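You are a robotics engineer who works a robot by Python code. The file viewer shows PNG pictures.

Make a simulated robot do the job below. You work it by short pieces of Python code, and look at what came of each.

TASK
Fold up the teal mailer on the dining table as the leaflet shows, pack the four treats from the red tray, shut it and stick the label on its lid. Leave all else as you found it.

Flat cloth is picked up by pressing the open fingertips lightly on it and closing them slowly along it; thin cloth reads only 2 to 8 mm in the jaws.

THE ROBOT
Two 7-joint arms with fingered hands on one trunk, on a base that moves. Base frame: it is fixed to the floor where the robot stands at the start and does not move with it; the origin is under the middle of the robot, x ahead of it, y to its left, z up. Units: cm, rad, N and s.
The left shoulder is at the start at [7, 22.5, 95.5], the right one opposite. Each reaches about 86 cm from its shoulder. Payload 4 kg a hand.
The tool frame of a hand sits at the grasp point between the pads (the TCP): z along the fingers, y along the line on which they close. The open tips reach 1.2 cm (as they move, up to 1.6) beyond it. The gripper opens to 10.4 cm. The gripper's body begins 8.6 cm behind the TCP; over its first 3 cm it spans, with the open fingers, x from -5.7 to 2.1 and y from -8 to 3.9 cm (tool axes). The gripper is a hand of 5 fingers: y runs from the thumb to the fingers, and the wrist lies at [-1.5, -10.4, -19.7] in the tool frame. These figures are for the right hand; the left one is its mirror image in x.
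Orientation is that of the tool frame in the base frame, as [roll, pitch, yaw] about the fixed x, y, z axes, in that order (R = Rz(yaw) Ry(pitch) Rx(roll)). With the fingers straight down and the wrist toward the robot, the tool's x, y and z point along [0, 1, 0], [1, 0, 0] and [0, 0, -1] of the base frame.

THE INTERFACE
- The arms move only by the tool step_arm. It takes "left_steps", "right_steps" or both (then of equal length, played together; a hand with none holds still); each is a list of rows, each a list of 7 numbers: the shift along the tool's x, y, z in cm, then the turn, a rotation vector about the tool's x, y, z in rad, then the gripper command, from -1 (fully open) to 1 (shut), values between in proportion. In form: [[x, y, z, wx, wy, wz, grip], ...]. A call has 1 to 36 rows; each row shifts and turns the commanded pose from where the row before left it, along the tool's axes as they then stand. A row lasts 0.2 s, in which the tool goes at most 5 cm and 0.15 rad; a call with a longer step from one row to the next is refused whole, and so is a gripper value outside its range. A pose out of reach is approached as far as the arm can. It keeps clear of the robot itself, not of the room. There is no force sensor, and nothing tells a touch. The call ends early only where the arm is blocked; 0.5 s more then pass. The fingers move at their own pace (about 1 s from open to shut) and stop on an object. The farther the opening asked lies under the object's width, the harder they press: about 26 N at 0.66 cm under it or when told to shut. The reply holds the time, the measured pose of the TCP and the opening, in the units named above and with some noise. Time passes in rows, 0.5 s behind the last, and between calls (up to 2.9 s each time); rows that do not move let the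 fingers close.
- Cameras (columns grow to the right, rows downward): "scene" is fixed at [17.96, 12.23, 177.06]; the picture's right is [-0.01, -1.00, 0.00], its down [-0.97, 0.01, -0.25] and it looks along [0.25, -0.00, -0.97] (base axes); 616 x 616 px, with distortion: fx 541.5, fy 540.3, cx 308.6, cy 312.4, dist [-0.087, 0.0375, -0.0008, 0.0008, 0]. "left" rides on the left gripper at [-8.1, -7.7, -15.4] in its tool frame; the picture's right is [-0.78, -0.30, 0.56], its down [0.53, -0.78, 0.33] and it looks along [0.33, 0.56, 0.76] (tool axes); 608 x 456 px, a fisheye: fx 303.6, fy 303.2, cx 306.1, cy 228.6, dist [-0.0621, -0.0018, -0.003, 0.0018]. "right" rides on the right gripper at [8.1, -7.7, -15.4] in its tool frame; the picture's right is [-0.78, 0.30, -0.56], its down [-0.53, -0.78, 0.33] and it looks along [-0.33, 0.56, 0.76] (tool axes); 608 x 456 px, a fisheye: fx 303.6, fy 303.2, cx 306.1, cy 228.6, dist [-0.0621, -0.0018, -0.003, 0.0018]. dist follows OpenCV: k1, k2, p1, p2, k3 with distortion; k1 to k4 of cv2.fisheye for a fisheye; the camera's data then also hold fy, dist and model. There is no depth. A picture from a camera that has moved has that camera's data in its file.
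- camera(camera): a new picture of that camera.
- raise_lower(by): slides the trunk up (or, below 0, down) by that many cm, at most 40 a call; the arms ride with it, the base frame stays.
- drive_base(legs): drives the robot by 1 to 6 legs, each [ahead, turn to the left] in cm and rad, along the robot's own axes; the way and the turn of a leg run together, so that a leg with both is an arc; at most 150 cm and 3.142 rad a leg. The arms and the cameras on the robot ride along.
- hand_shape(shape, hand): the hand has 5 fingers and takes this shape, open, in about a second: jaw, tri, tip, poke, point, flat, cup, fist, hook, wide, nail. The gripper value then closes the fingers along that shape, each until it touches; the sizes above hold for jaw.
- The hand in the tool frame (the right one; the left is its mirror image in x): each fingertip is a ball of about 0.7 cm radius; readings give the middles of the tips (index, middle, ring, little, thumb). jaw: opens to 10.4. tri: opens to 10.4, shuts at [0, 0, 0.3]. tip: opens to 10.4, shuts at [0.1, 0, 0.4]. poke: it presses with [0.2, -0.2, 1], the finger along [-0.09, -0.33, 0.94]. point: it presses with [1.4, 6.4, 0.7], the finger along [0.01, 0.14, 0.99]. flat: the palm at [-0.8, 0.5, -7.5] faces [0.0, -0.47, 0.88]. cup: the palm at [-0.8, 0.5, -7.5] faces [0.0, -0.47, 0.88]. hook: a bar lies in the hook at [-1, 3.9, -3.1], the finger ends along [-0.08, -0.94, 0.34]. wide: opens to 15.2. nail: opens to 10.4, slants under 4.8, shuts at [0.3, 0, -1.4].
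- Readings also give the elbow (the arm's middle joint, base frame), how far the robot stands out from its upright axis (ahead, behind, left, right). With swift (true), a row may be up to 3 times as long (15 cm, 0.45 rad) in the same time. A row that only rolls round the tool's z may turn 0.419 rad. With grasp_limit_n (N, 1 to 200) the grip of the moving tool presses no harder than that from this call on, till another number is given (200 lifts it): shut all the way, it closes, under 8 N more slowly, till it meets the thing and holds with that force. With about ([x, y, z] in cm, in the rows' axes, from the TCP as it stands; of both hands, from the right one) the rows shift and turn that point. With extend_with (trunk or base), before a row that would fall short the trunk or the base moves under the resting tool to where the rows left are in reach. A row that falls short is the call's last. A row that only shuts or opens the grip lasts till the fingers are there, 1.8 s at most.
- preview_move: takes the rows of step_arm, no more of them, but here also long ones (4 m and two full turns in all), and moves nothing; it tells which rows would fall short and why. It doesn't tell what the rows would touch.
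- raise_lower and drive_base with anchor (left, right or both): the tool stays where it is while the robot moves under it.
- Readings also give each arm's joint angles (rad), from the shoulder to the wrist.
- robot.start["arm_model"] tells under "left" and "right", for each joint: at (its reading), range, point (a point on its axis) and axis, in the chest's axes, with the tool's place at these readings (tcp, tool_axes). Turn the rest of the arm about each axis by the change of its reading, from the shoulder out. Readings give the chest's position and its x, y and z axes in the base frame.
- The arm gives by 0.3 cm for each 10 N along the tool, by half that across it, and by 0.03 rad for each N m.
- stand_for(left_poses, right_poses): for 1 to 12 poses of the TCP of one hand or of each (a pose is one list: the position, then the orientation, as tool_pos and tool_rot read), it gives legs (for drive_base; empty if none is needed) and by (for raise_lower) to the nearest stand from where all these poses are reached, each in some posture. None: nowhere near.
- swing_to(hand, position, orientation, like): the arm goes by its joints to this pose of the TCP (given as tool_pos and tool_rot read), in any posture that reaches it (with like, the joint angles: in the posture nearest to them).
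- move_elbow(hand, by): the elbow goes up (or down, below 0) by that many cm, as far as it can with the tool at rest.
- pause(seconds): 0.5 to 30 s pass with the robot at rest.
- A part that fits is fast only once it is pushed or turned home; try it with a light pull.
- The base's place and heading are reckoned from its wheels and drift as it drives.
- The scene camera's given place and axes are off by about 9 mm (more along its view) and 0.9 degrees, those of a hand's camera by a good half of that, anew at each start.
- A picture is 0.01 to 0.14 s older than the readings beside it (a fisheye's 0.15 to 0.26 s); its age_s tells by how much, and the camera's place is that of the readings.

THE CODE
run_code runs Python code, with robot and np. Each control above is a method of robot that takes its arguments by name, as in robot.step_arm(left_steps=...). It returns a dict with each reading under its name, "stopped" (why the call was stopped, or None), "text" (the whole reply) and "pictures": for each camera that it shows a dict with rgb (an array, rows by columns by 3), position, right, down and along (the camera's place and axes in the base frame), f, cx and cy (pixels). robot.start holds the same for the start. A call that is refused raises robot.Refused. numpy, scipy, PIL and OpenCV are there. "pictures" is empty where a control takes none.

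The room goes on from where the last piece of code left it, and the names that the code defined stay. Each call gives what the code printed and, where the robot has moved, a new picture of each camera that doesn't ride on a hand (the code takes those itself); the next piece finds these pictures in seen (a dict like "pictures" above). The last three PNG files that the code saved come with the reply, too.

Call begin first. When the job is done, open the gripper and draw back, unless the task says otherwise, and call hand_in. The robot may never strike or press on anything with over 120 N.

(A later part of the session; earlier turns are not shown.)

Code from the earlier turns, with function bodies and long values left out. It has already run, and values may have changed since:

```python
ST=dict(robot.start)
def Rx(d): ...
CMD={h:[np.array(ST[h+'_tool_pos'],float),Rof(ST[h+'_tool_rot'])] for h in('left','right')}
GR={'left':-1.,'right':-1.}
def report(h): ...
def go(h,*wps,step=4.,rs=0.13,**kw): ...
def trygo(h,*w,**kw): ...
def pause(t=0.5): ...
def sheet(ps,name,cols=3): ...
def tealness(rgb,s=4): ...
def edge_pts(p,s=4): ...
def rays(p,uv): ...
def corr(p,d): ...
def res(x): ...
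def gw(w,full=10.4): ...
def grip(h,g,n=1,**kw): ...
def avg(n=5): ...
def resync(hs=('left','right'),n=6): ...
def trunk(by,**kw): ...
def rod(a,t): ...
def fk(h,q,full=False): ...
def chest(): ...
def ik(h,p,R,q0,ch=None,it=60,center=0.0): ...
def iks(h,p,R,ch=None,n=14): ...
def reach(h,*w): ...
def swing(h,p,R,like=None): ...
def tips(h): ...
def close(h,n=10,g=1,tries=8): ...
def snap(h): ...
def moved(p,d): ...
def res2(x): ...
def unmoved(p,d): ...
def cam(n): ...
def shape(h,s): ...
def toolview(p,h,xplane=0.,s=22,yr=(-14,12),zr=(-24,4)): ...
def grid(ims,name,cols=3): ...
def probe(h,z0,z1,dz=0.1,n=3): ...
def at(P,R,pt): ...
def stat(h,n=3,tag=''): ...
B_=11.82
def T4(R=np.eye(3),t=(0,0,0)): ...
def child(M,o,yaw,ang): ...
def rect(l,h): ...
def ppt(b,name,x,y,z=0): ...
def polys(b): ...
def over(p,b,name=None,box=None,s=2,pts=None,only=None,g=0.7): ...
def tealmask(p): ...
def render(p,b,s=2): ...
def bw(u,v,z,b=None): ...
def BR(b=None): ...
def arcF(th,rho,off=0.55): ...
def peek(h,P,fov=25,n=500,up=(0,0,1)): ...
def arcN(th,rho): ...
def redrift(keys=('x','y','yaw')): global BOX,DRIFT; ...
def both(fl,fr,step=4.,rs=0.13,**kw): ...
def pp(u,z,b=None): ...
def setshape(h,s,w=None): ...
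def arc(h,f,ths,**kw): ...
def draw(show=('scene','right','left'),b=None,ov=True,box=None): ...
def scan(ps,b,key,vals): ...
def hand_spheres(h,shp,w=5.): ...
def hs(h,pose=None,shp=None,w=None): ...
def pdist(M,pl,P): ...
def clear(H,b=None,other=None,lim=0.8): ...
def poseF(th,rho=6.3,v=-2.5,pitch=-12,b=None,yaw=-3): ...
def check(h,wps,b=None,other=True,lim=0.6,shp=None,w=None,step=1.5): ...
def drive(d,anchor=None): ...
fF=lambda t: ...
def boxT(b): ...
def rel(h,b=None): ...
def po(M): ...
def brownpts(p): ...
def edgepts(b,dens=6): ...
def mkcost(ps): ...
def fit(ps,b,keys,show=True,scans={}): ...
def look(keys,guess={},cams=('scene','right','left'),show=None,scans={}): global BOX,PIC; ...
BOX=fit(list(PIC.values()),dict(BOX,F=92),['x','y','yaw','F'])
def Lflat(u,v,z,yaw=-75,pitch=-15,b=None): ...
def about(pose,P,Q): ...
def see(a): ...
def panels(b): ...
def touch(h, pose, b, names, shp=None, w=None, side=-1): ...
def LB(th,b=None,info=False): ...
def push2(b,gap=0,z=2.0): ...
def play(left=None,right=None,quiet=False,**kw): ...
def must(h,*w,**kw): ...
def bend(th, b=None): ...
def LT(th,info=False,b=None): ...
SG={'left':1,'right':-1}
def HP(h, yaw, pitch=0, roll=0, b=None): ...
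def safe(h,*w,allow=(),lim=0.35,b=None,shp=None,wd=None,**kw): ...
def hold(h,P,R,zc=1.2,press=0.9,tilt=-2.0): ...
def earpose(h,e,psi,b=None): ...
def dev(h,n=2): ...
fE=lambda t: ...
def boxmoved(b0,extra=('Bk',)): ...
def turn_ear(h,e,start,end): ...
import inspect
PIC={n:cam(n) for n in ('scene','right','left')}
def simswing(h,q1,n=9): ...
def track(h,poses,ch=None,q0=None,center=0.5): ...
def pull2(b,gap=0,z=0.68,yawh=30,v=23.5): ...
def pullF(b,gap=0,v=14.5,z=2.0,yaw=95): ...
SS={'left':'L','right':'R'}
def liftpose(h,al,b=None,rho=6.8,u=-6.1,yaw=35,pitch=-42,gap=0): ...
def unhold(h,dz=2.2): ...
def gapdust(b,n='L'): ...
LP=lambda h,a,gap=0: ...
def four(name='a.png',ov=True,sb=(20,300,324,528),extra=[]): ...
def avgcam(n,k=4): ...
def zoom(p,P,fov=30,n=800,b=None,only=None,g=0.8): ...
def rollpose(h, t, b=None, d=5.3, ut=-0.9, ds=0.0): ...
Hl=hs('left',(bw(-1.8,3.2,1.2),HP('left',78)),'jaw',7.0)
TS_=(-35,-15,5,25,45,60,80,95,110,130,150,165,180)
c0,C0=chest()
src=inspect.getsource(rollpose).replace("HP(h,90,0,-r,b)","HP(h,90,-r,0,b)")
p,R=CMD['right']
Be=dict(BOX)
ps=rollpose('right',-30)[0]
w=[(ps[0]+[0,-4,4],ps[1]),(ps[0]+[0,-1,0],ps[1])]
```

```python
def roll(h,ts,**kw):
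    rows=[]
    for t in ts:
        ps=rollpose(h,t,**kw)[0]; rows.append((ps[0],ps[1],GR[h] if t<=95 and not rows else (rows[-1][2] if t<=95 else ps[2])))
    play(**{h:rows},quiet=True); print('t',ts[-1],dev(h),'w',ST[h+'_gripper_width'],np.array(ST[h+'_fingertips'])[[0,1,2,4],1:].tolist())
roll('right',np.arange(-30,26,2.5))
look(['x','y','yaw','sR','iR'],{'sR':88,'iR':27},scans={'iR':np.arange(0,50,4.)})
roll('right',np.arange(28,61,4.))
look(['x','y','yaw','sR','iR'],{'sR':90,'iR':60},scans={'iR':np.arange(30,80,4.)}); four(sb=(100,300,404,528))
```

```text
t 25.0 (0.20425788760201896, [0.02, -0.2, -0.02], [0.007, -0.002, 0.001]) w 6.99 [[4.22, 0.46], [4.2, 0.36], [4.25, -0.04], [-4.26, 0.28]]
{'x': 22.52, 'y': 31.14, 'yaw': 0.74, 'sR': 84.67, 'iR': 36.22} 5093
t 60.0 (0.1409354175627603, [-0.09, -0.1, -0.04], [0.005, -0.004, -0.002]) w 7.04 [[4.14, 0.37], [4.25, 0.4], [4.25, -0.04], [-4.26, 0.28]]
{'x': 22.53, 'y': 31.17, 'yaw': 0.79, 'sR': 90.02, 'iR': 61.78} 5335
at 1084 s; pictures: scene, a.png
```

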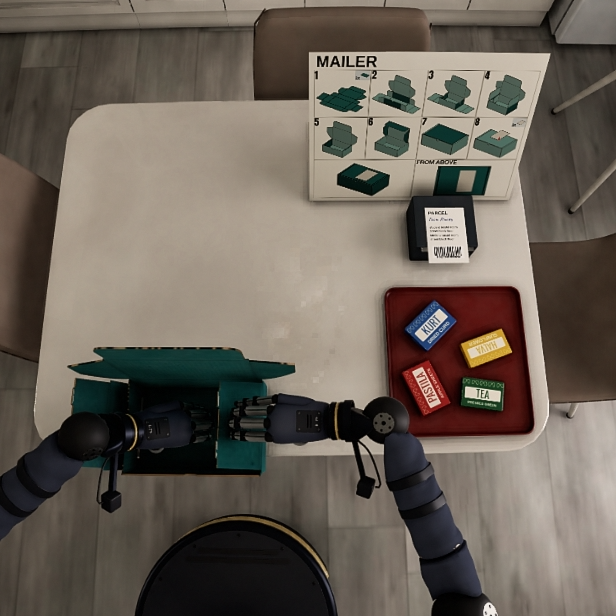

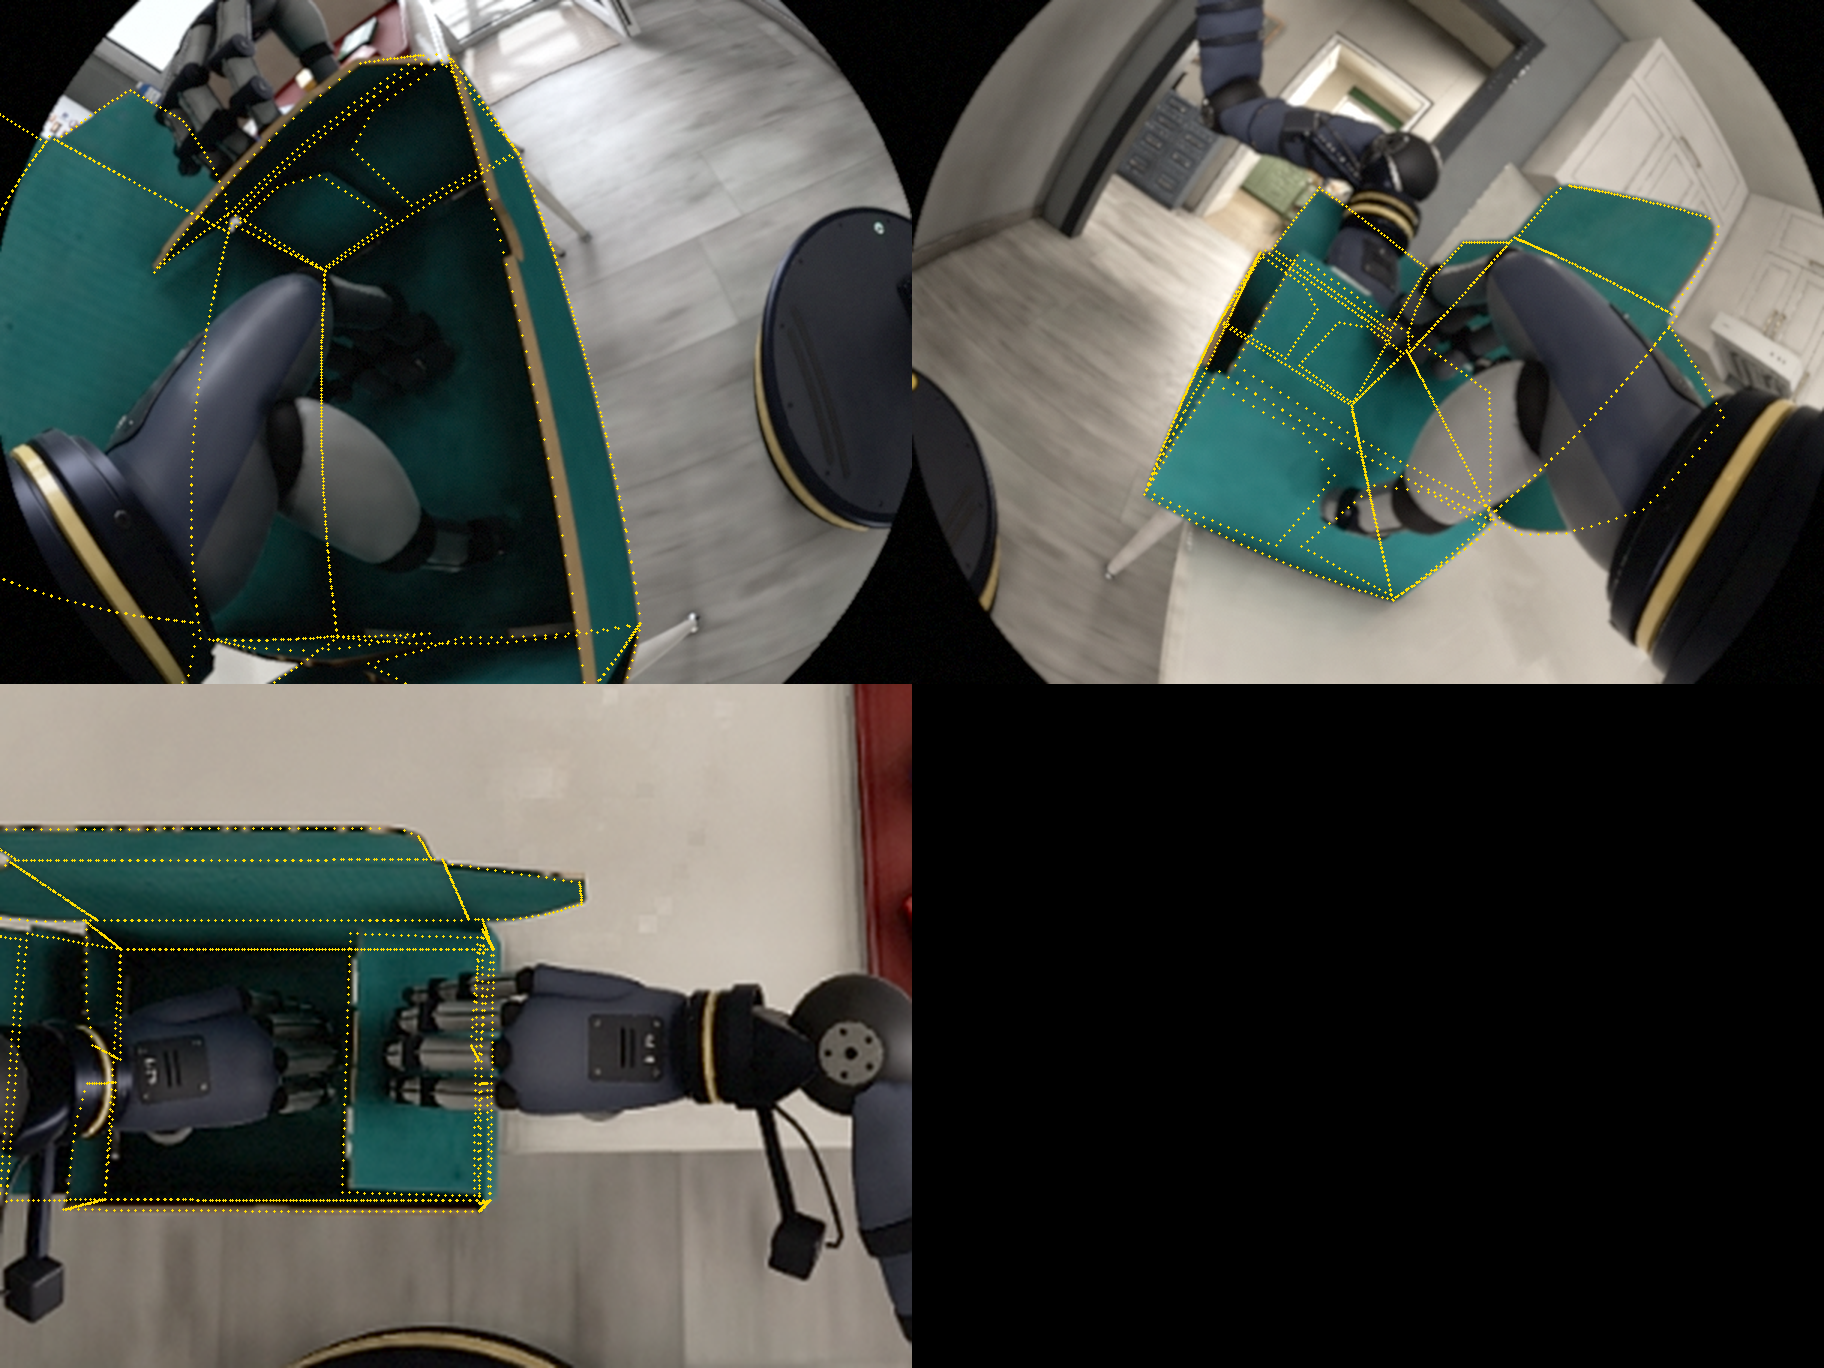

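```python
roll('right',np.r_[np.arange(64,93,4.),95])
look(['x','y','yaw','sR','iR'],{'sR':90,'iR':95},scans={'iR':np.arange(70,110,4.)})
roll('right',[103,110,116,122,128,133])
look(['x','y','yaw','sR','iR'],{'sR':90,'iR':133},scans={'iR':np.arange(100,150,4.)}); four(sb=(100,300,404,528),ov=False,extra=[over(PIC['left'],BOX,s=1.5)])
```

```text
t 95.0 (0.12103017945243616, [-0.0, -0.03, 0.12], [0.003, -0.0, 0.002]) w 6.98 [[4.14, 0.37], [4.19, 0.4], [4.25, -0.04], [-4.26, 0.28]]
{'x': 22.53, 'y': 31.06, 'yaw': 0.84, 'sR': 97.37, 'iR': 93.49} 5139
t 133 (0.1599875222347611, [0.0, -0.04, 0.15], [0.004, -0.003, -0.001]) w 4.54 [[3.0, 0.35], [2.94, 0.36], [2.81, -0.01], [-3.03, 0.3]]
{'x': 22.52, 'y': 30.99, 'yaw': 0.92, 'sR': 95.96, 'iR': 134.25} 5455
at 1090 s; pictures: scene, a.png
```

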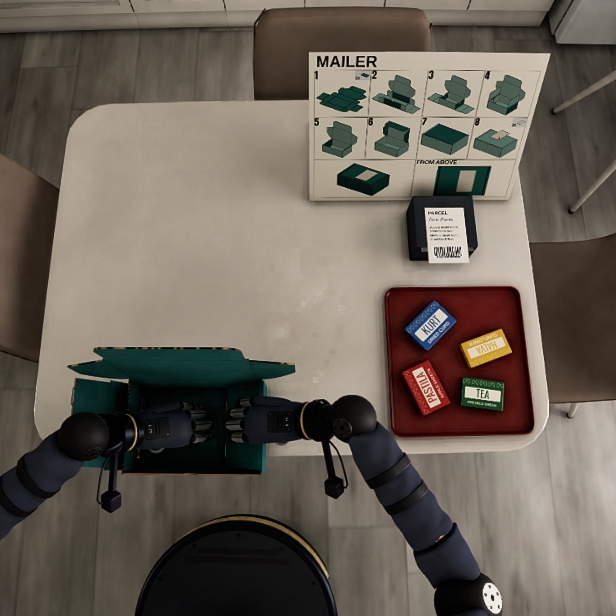

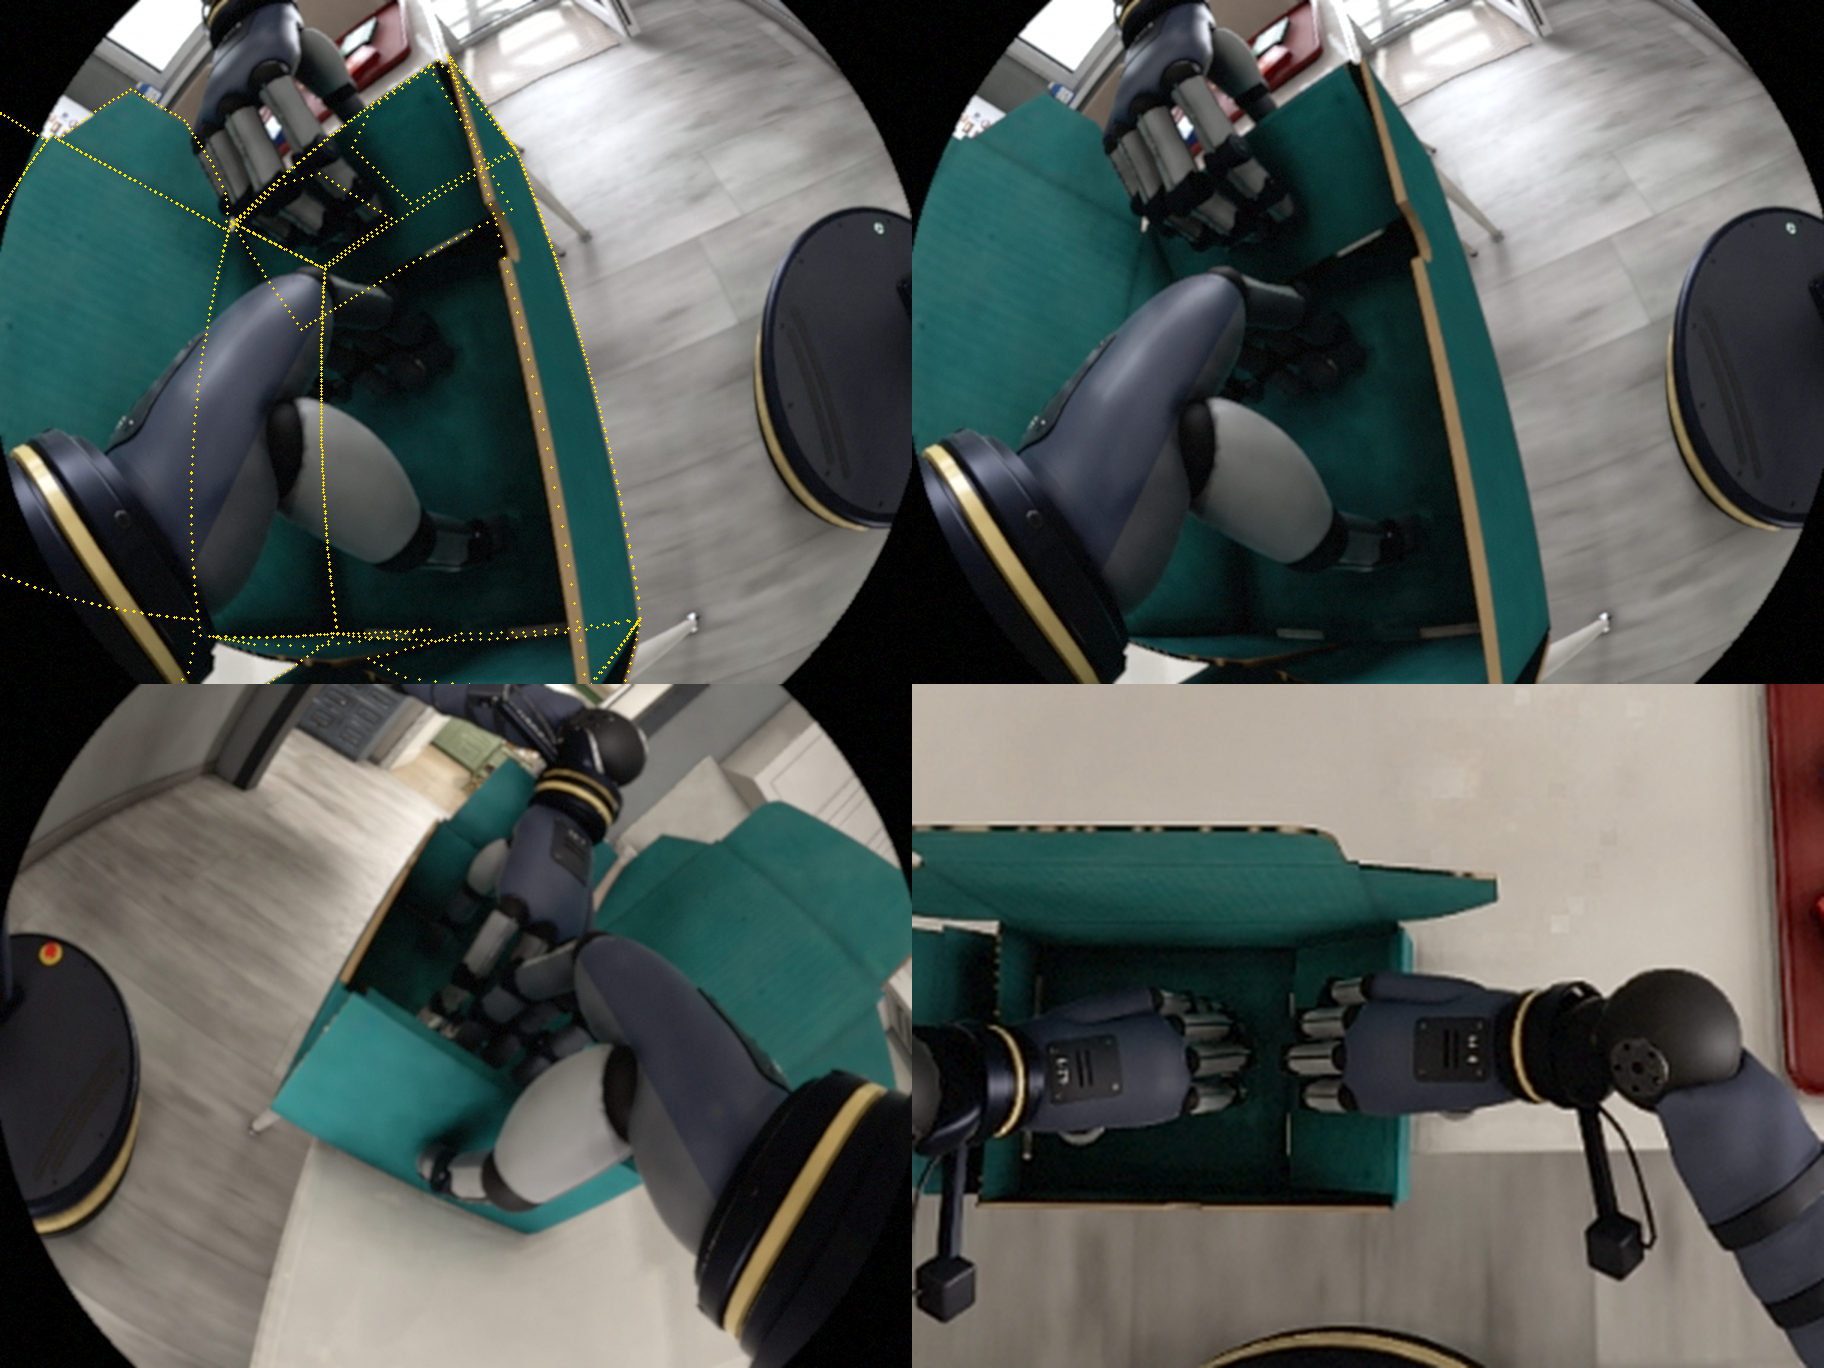

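```python
pl,pr=avgcam('left'),avgcam('right')
grid([zoom(pr,bw(-6,-11.5,5),55),zoom(pr,bw(-6,-11.5,5),55,b=BOX,only=('sR','pR','iR','F')),zoom(pl,bw(-3,-10,5),45,g=0.6),zoom(pl,bw(-3,-10,5),45,b=BOX,only=('sR','pR','iR','F'),g=0.6)],'a.png',2)
T=tips('right'); print((T-bw(0,0,0))@BR())
```

```text
[[ -1.54  -6.75   5.43]
 [  0.27  -6.81   5.4 ]
 [  1.91  -7.06   5.71]
 [  3.28  -7.58   6.85]
 [ -1.04 -12.45   3.47]]
at 1090 s; pictures: a.png
```

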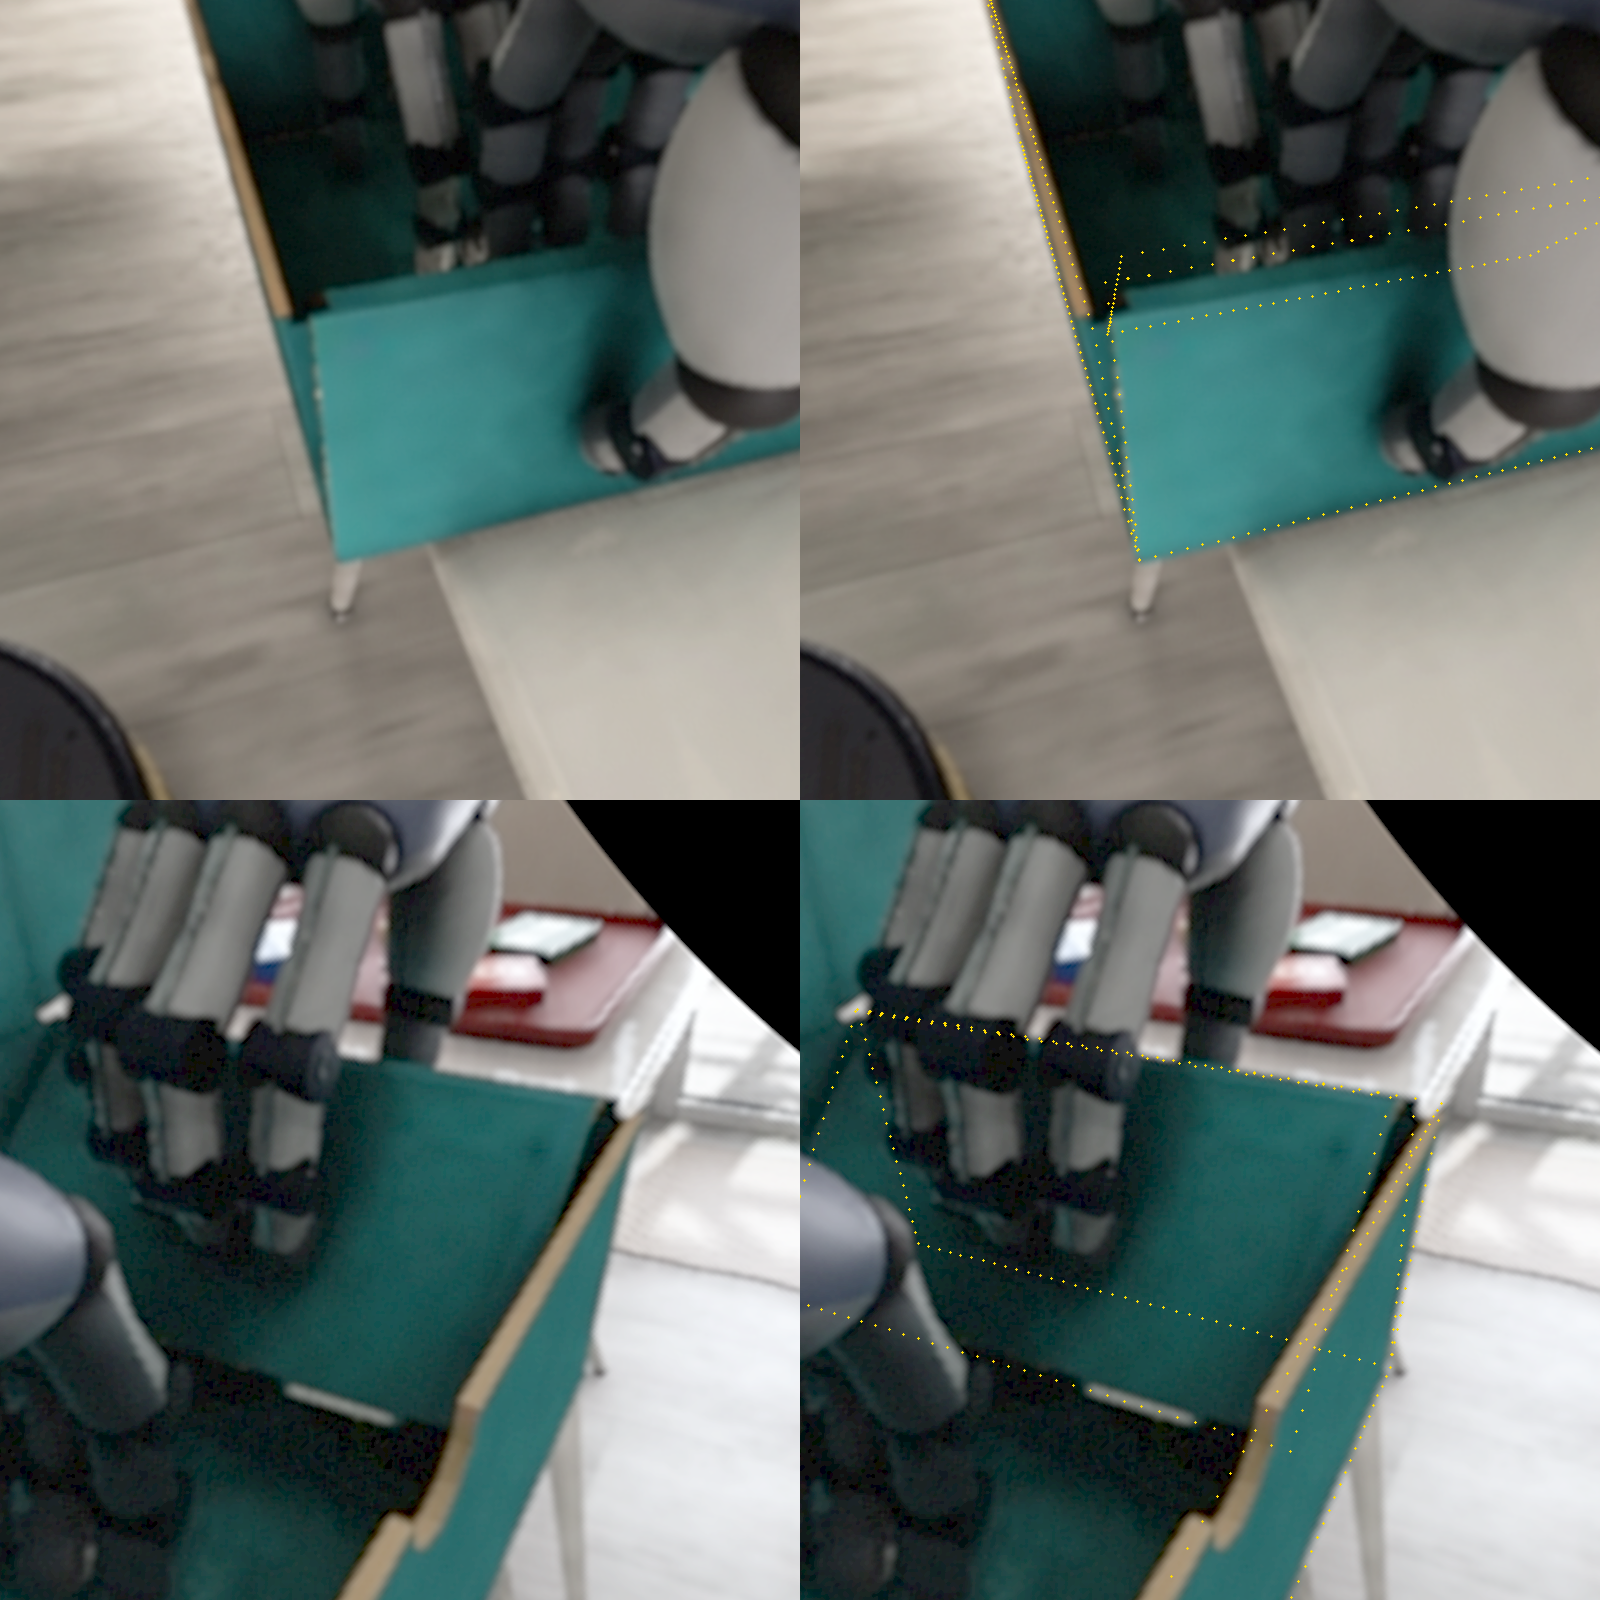

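```python
roll('right',[138,143,148,153,158,163])
BOX.update(sR=90,iR=165)
pl,pr=avgcam('left'),avgcam('right')
ims=[zoom(pr,bw(-6,-11.5,5),55),zoom(pl,bw(-3,-10,4),45,g=0.55)]
T=tips('right'); print((T-bw(0,0,0))@BR())
grid(ims,'a.png',2)
```

```text
t 163 (0.16293957238810172, [-0.06, -0.11, 0.11], [0.001, -0.005, -0.004]) w 2.22 [[1.72, 0.39], [1.85, 0.28], [2.16, -0.08], [-1.76, 0.27]]
[[ -1.58  -8.96   3.44]
 [  0.11  -8.86   3.57]
 [  1.8   -8.6    3.97]
 [  3.27  -9.39   5.03]
 [ -1.05 -12.45   3.27]]
at 1093 s; pictures: scene, a.png
```

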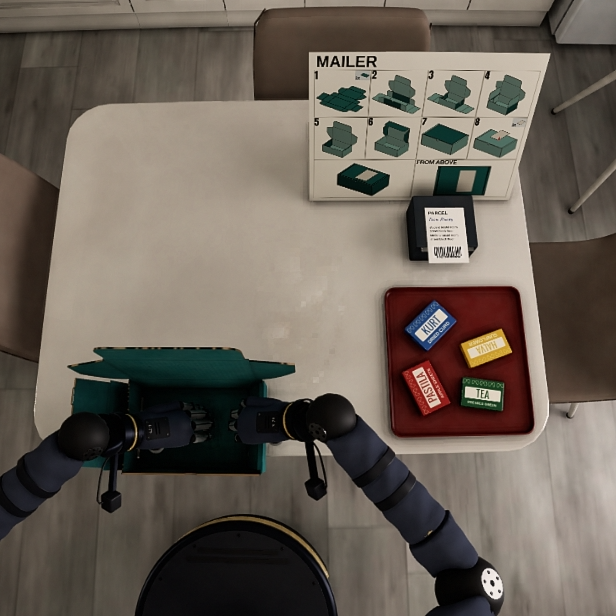

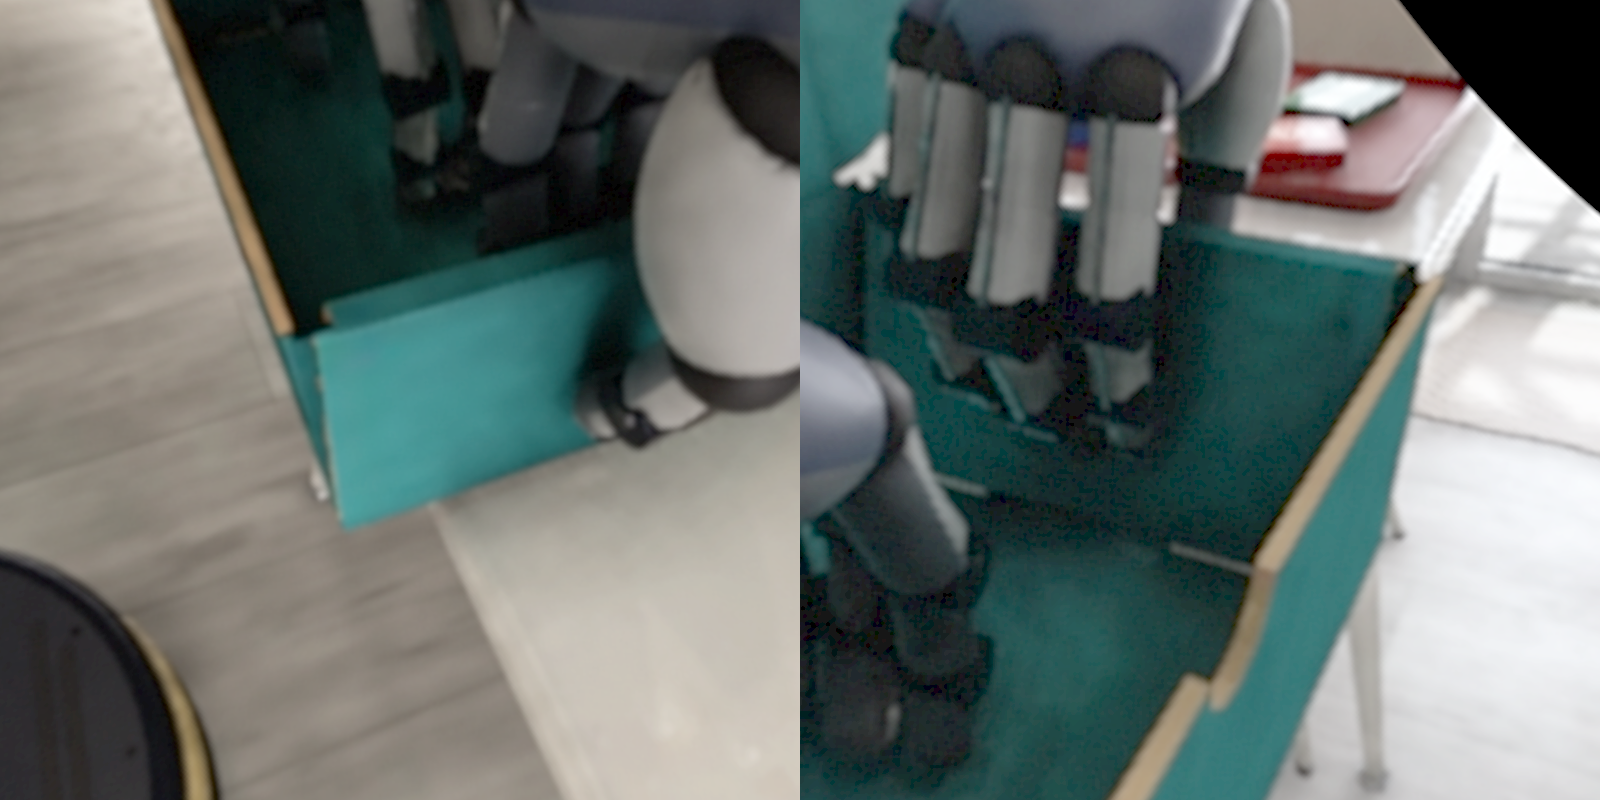

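```python
roll('right',[168,173,178])
ims=[zoom(avgcam('left'),bw(-3,-10,4),45,g=0.55)]
print((tips('right')-bw(0,0,0))@BR())
ps=rollpose('right',180)[0]; go('right',(ps[0],ps[1]),quiet=True)
close('right',20)
print(dev('right'),dev('left')); print((tips('right')-bw(0,0,0))@BR())
BOX.update(sR=90,iR=180)
pl,pr=avgcam('left'),avgcam('right')
ims+=[zoom(pl,bw(-3,-10,4),45,g=0.55),zoom(pr,bw(-6,-11.5,5),55)]
grid(ims,'a.png',2)
```

```text
t 178 (0.6600224967849108, [-0.0, 0.47, 0.46], [0.021, -0.004, 0.004]) w 1.95 [[1.75, 0.26], [1.7, 0.38], [1.63, -0.05], [-1.45, 0.22]]
[[ -1.58  -9.04   3.39]
 [  0.13  -9.09   3.28]
 [  1.85  -9.16   3.71]
 [  3.29  -9.37   4.85]
 [ -0.98 -12.24   3.47]]
right closing [1.94, 1.97]
(0.7532322693496534, [-0.05, 0.57, 0.49], [0.018, -0.003, 0.01]) (1.020683639933985, [0.1, -0.11, 1.01], [0.003, -0.001, 0.005])
[[ -1.52  -9.12   3.36]
 [  0.13  -9.06   3.35]
 [  1.7   -9.12   3.71]
 [  3.24  -9.3    4.82]
 [ -0.97 -12.3    3.61]]
at 1099 s; pictures: scene, a.png
```

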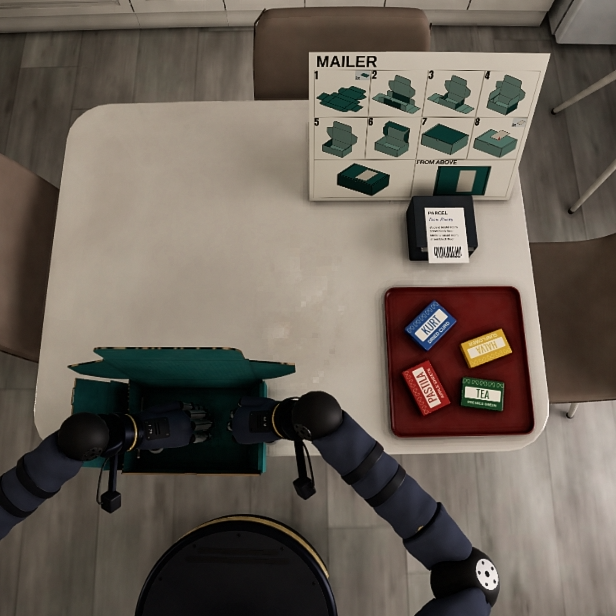

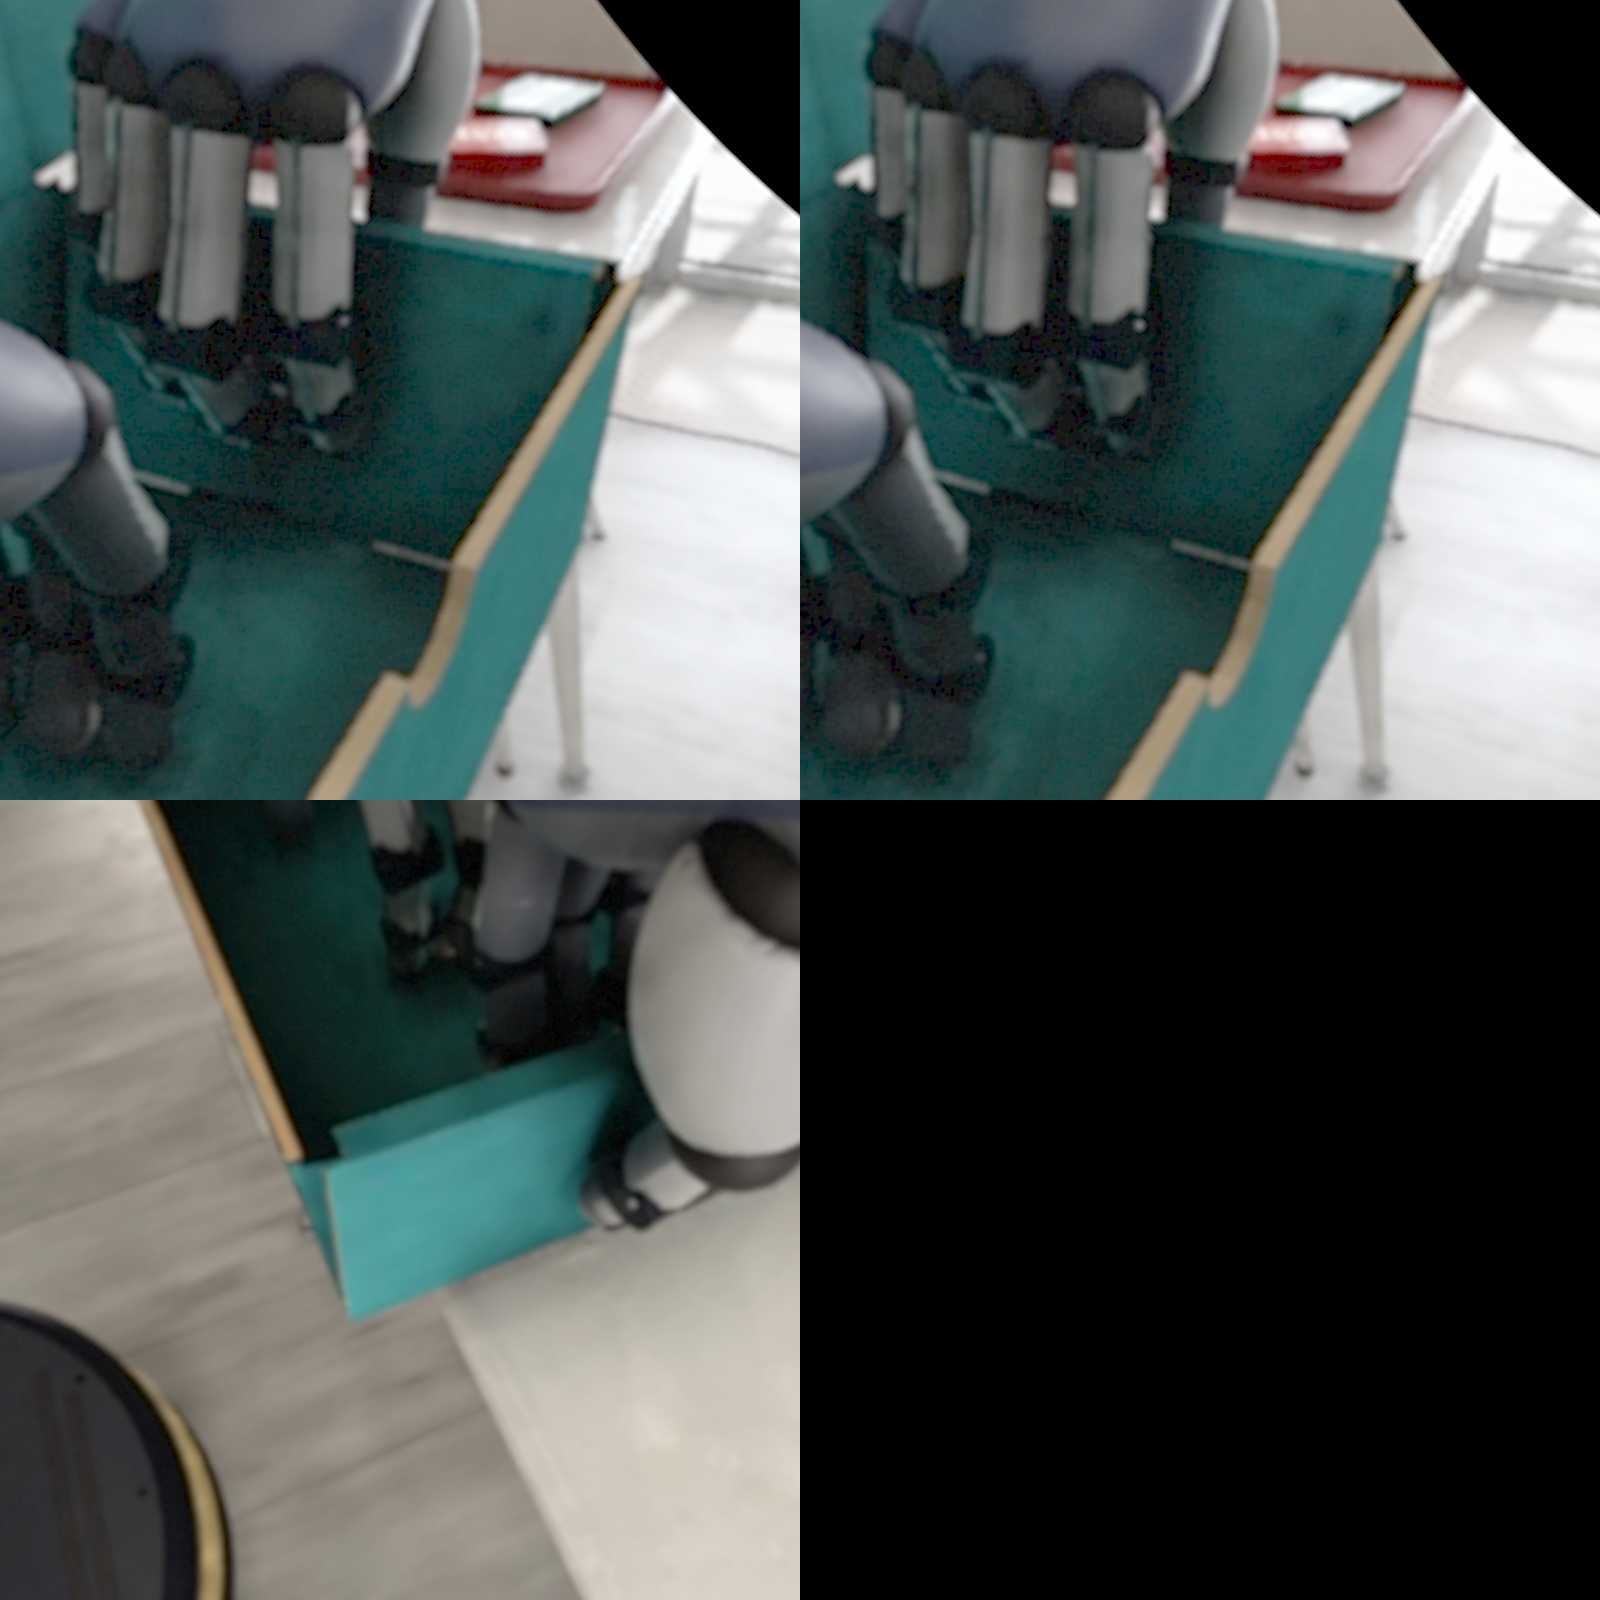

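```python
def pinchstat(h,tag=''):
    d=dev(h); T=(tips(h)-bw(0,0,0))@BR(); print(tag,'dev',d[1],d[2],'w',ST[h+'_gripper_width'],'idx',T[0],'mid',T[1],'th',T[4])
p,R=CMD['right']
go('right',(p+[0,0.5,0.5],None),step=0.2,quiet=True); pinchstat('right','unloaded')
grip('right',1,n=3,quiet=True,grasp_limit_n=200); pinchstat('right','full')
for k in range(3):
    p,R=CMD['right']; go('right',(p+[0,-0.05,0.1],BR()@Rx(5)@BR().T@R),rs=0.04,quiet=True); pinchstat('right','roll %d'%k)
pl,pr=avgcam('left'),avgcam('right')
grid([zoom(pl,bw(-3,-10,4),45,g=0.55),zoom(pr,bw(-6,-11.5,5),55)],'a.png',2)
print(CMD['right'][1][:,2])
```

```text
unloaded dev [0.05, 0.12, 0.05] [0.008, 0.004, 0.004] w 1.91 idx [-1.4  -9.17  3.27] mid [ 0.31 -9.07  3.41] th [ -0.84 -12.34   3.46]
full dev [0.11, -0.11, 0.05] [0.005, 0.001, 0.001] w 1.5 idx [-1.56 -9.81  3.34] mid [ 0.2  -9.65  3.56] th [ -0.92 -12.33   3.52]
roll 0 dev [0.06, -0.28, -0.18] [-0.001, 0.001, 0.001] w 1.37 idx [ -1.39 -10.1    3.28] mid [  0.1  -10.1    3.47] th [ -0.91 -12.37   3.37]
roll 1 dev [0.09, -0.23, -0.26] [-0.004, 0.001, 0.001] w 1.03 idx [ -1.44 -10.36   3.46] mid [  0.26 -10.27   3.6 ] th [ -0.84 -12.19   3.32]
roll 2 dev [0.1, -0.18, -0.3] [-0.008, 0.009, 0.006] w 0.79 idx [ -1.51 -10.35   3.54] mid [  0.24 -10.24   3.64] th [ -0.83 -12.17   3.3 ]
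[-0.    0.21 -0.98]
at 1109 s; pictures: scene, a.png
```

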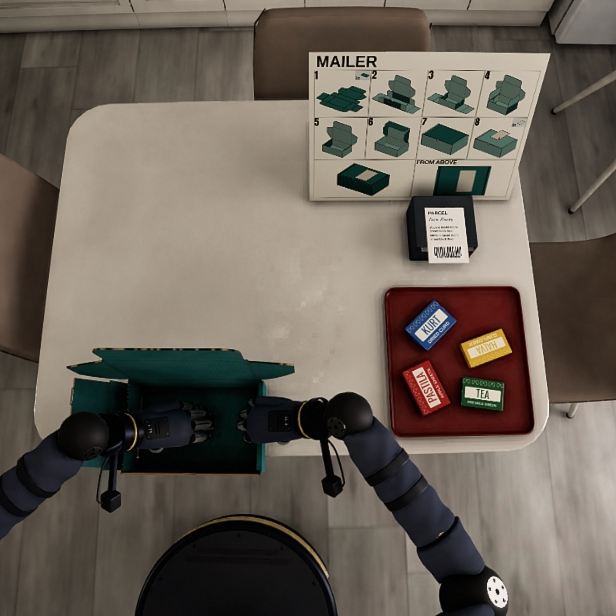

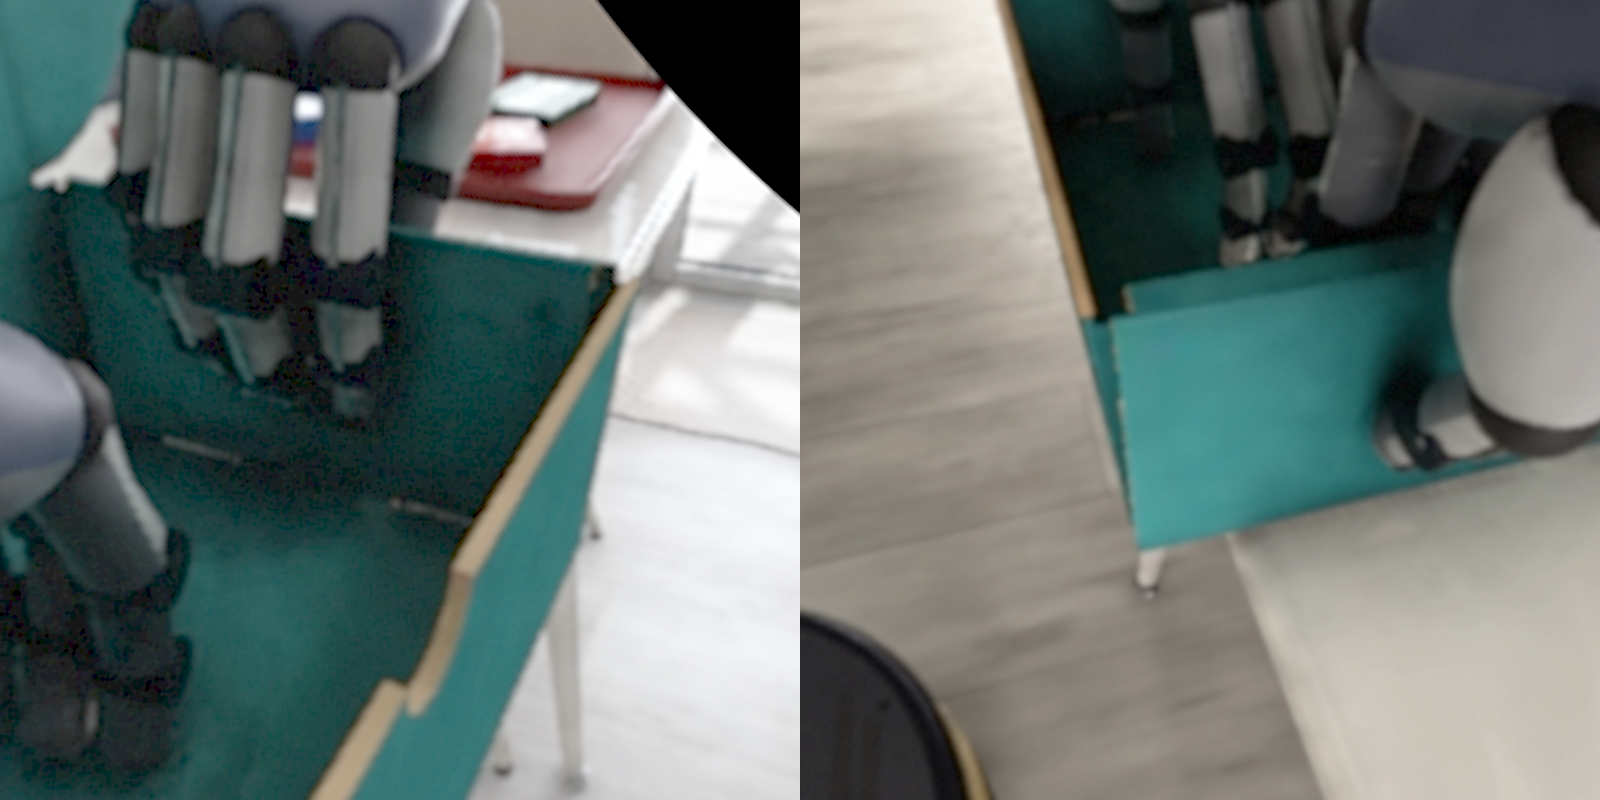

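```python
p,R=CMD['right']; go('right',(p+[0,-0.2,-0.35],None),step=0.15,quiet=True); pinchstat('right','down')
p,R=CMD['right']; go('right',(p+[0,0,-0.25],BR()@Rx(-15)@BR().T@R),rs=0.04,quiet=True); pinchstat('right','rolled back')
ims=[zoom(avgcam('left'),bw(-3,-10,4),45,g=0.55)]
grip('right',gw(2.0),n=2,quiet=True); pause(0.5); grip('right',gw(4.0),n=2,quiet=True); pause(1); pinchstat('right','open')
pl,pr=avgcam('left'),avgcam('right')
grid(ims+[zoom(pl,bw(-3,-10,4),45,g=0.55),zoom(pr,bw(-6,-11.5,5),55)],'a.png',2)
```

```text
down dev [0.09, -0.02, 0.0] [-0.005, 0.005, 0.006] w 0.83 idx [ -1.52 -10.38   3.48] mid [  0.23 -10.27   3.6 ] th [ -0.96 -12.2    3.29]
rolled back dev [-0.06, 0.12, 0.23] [0.008, -0.005, 0.007] w 0.83 idx [ -1.67 -10.3    3.26] mid [  0.14 -10.11   3.46] th [ -1.15 -12.2    3.45]
open dev [0.04, 0.11, 0.0] [0.007, -0.005, 0.004] w 3.81 idx [-1.53 -8.42  2.84] mid [ 0.27 -8.34  2.89] th [ -0.92 -13.98   3.17]
at 1119 s; pictures: scene, a.png
```

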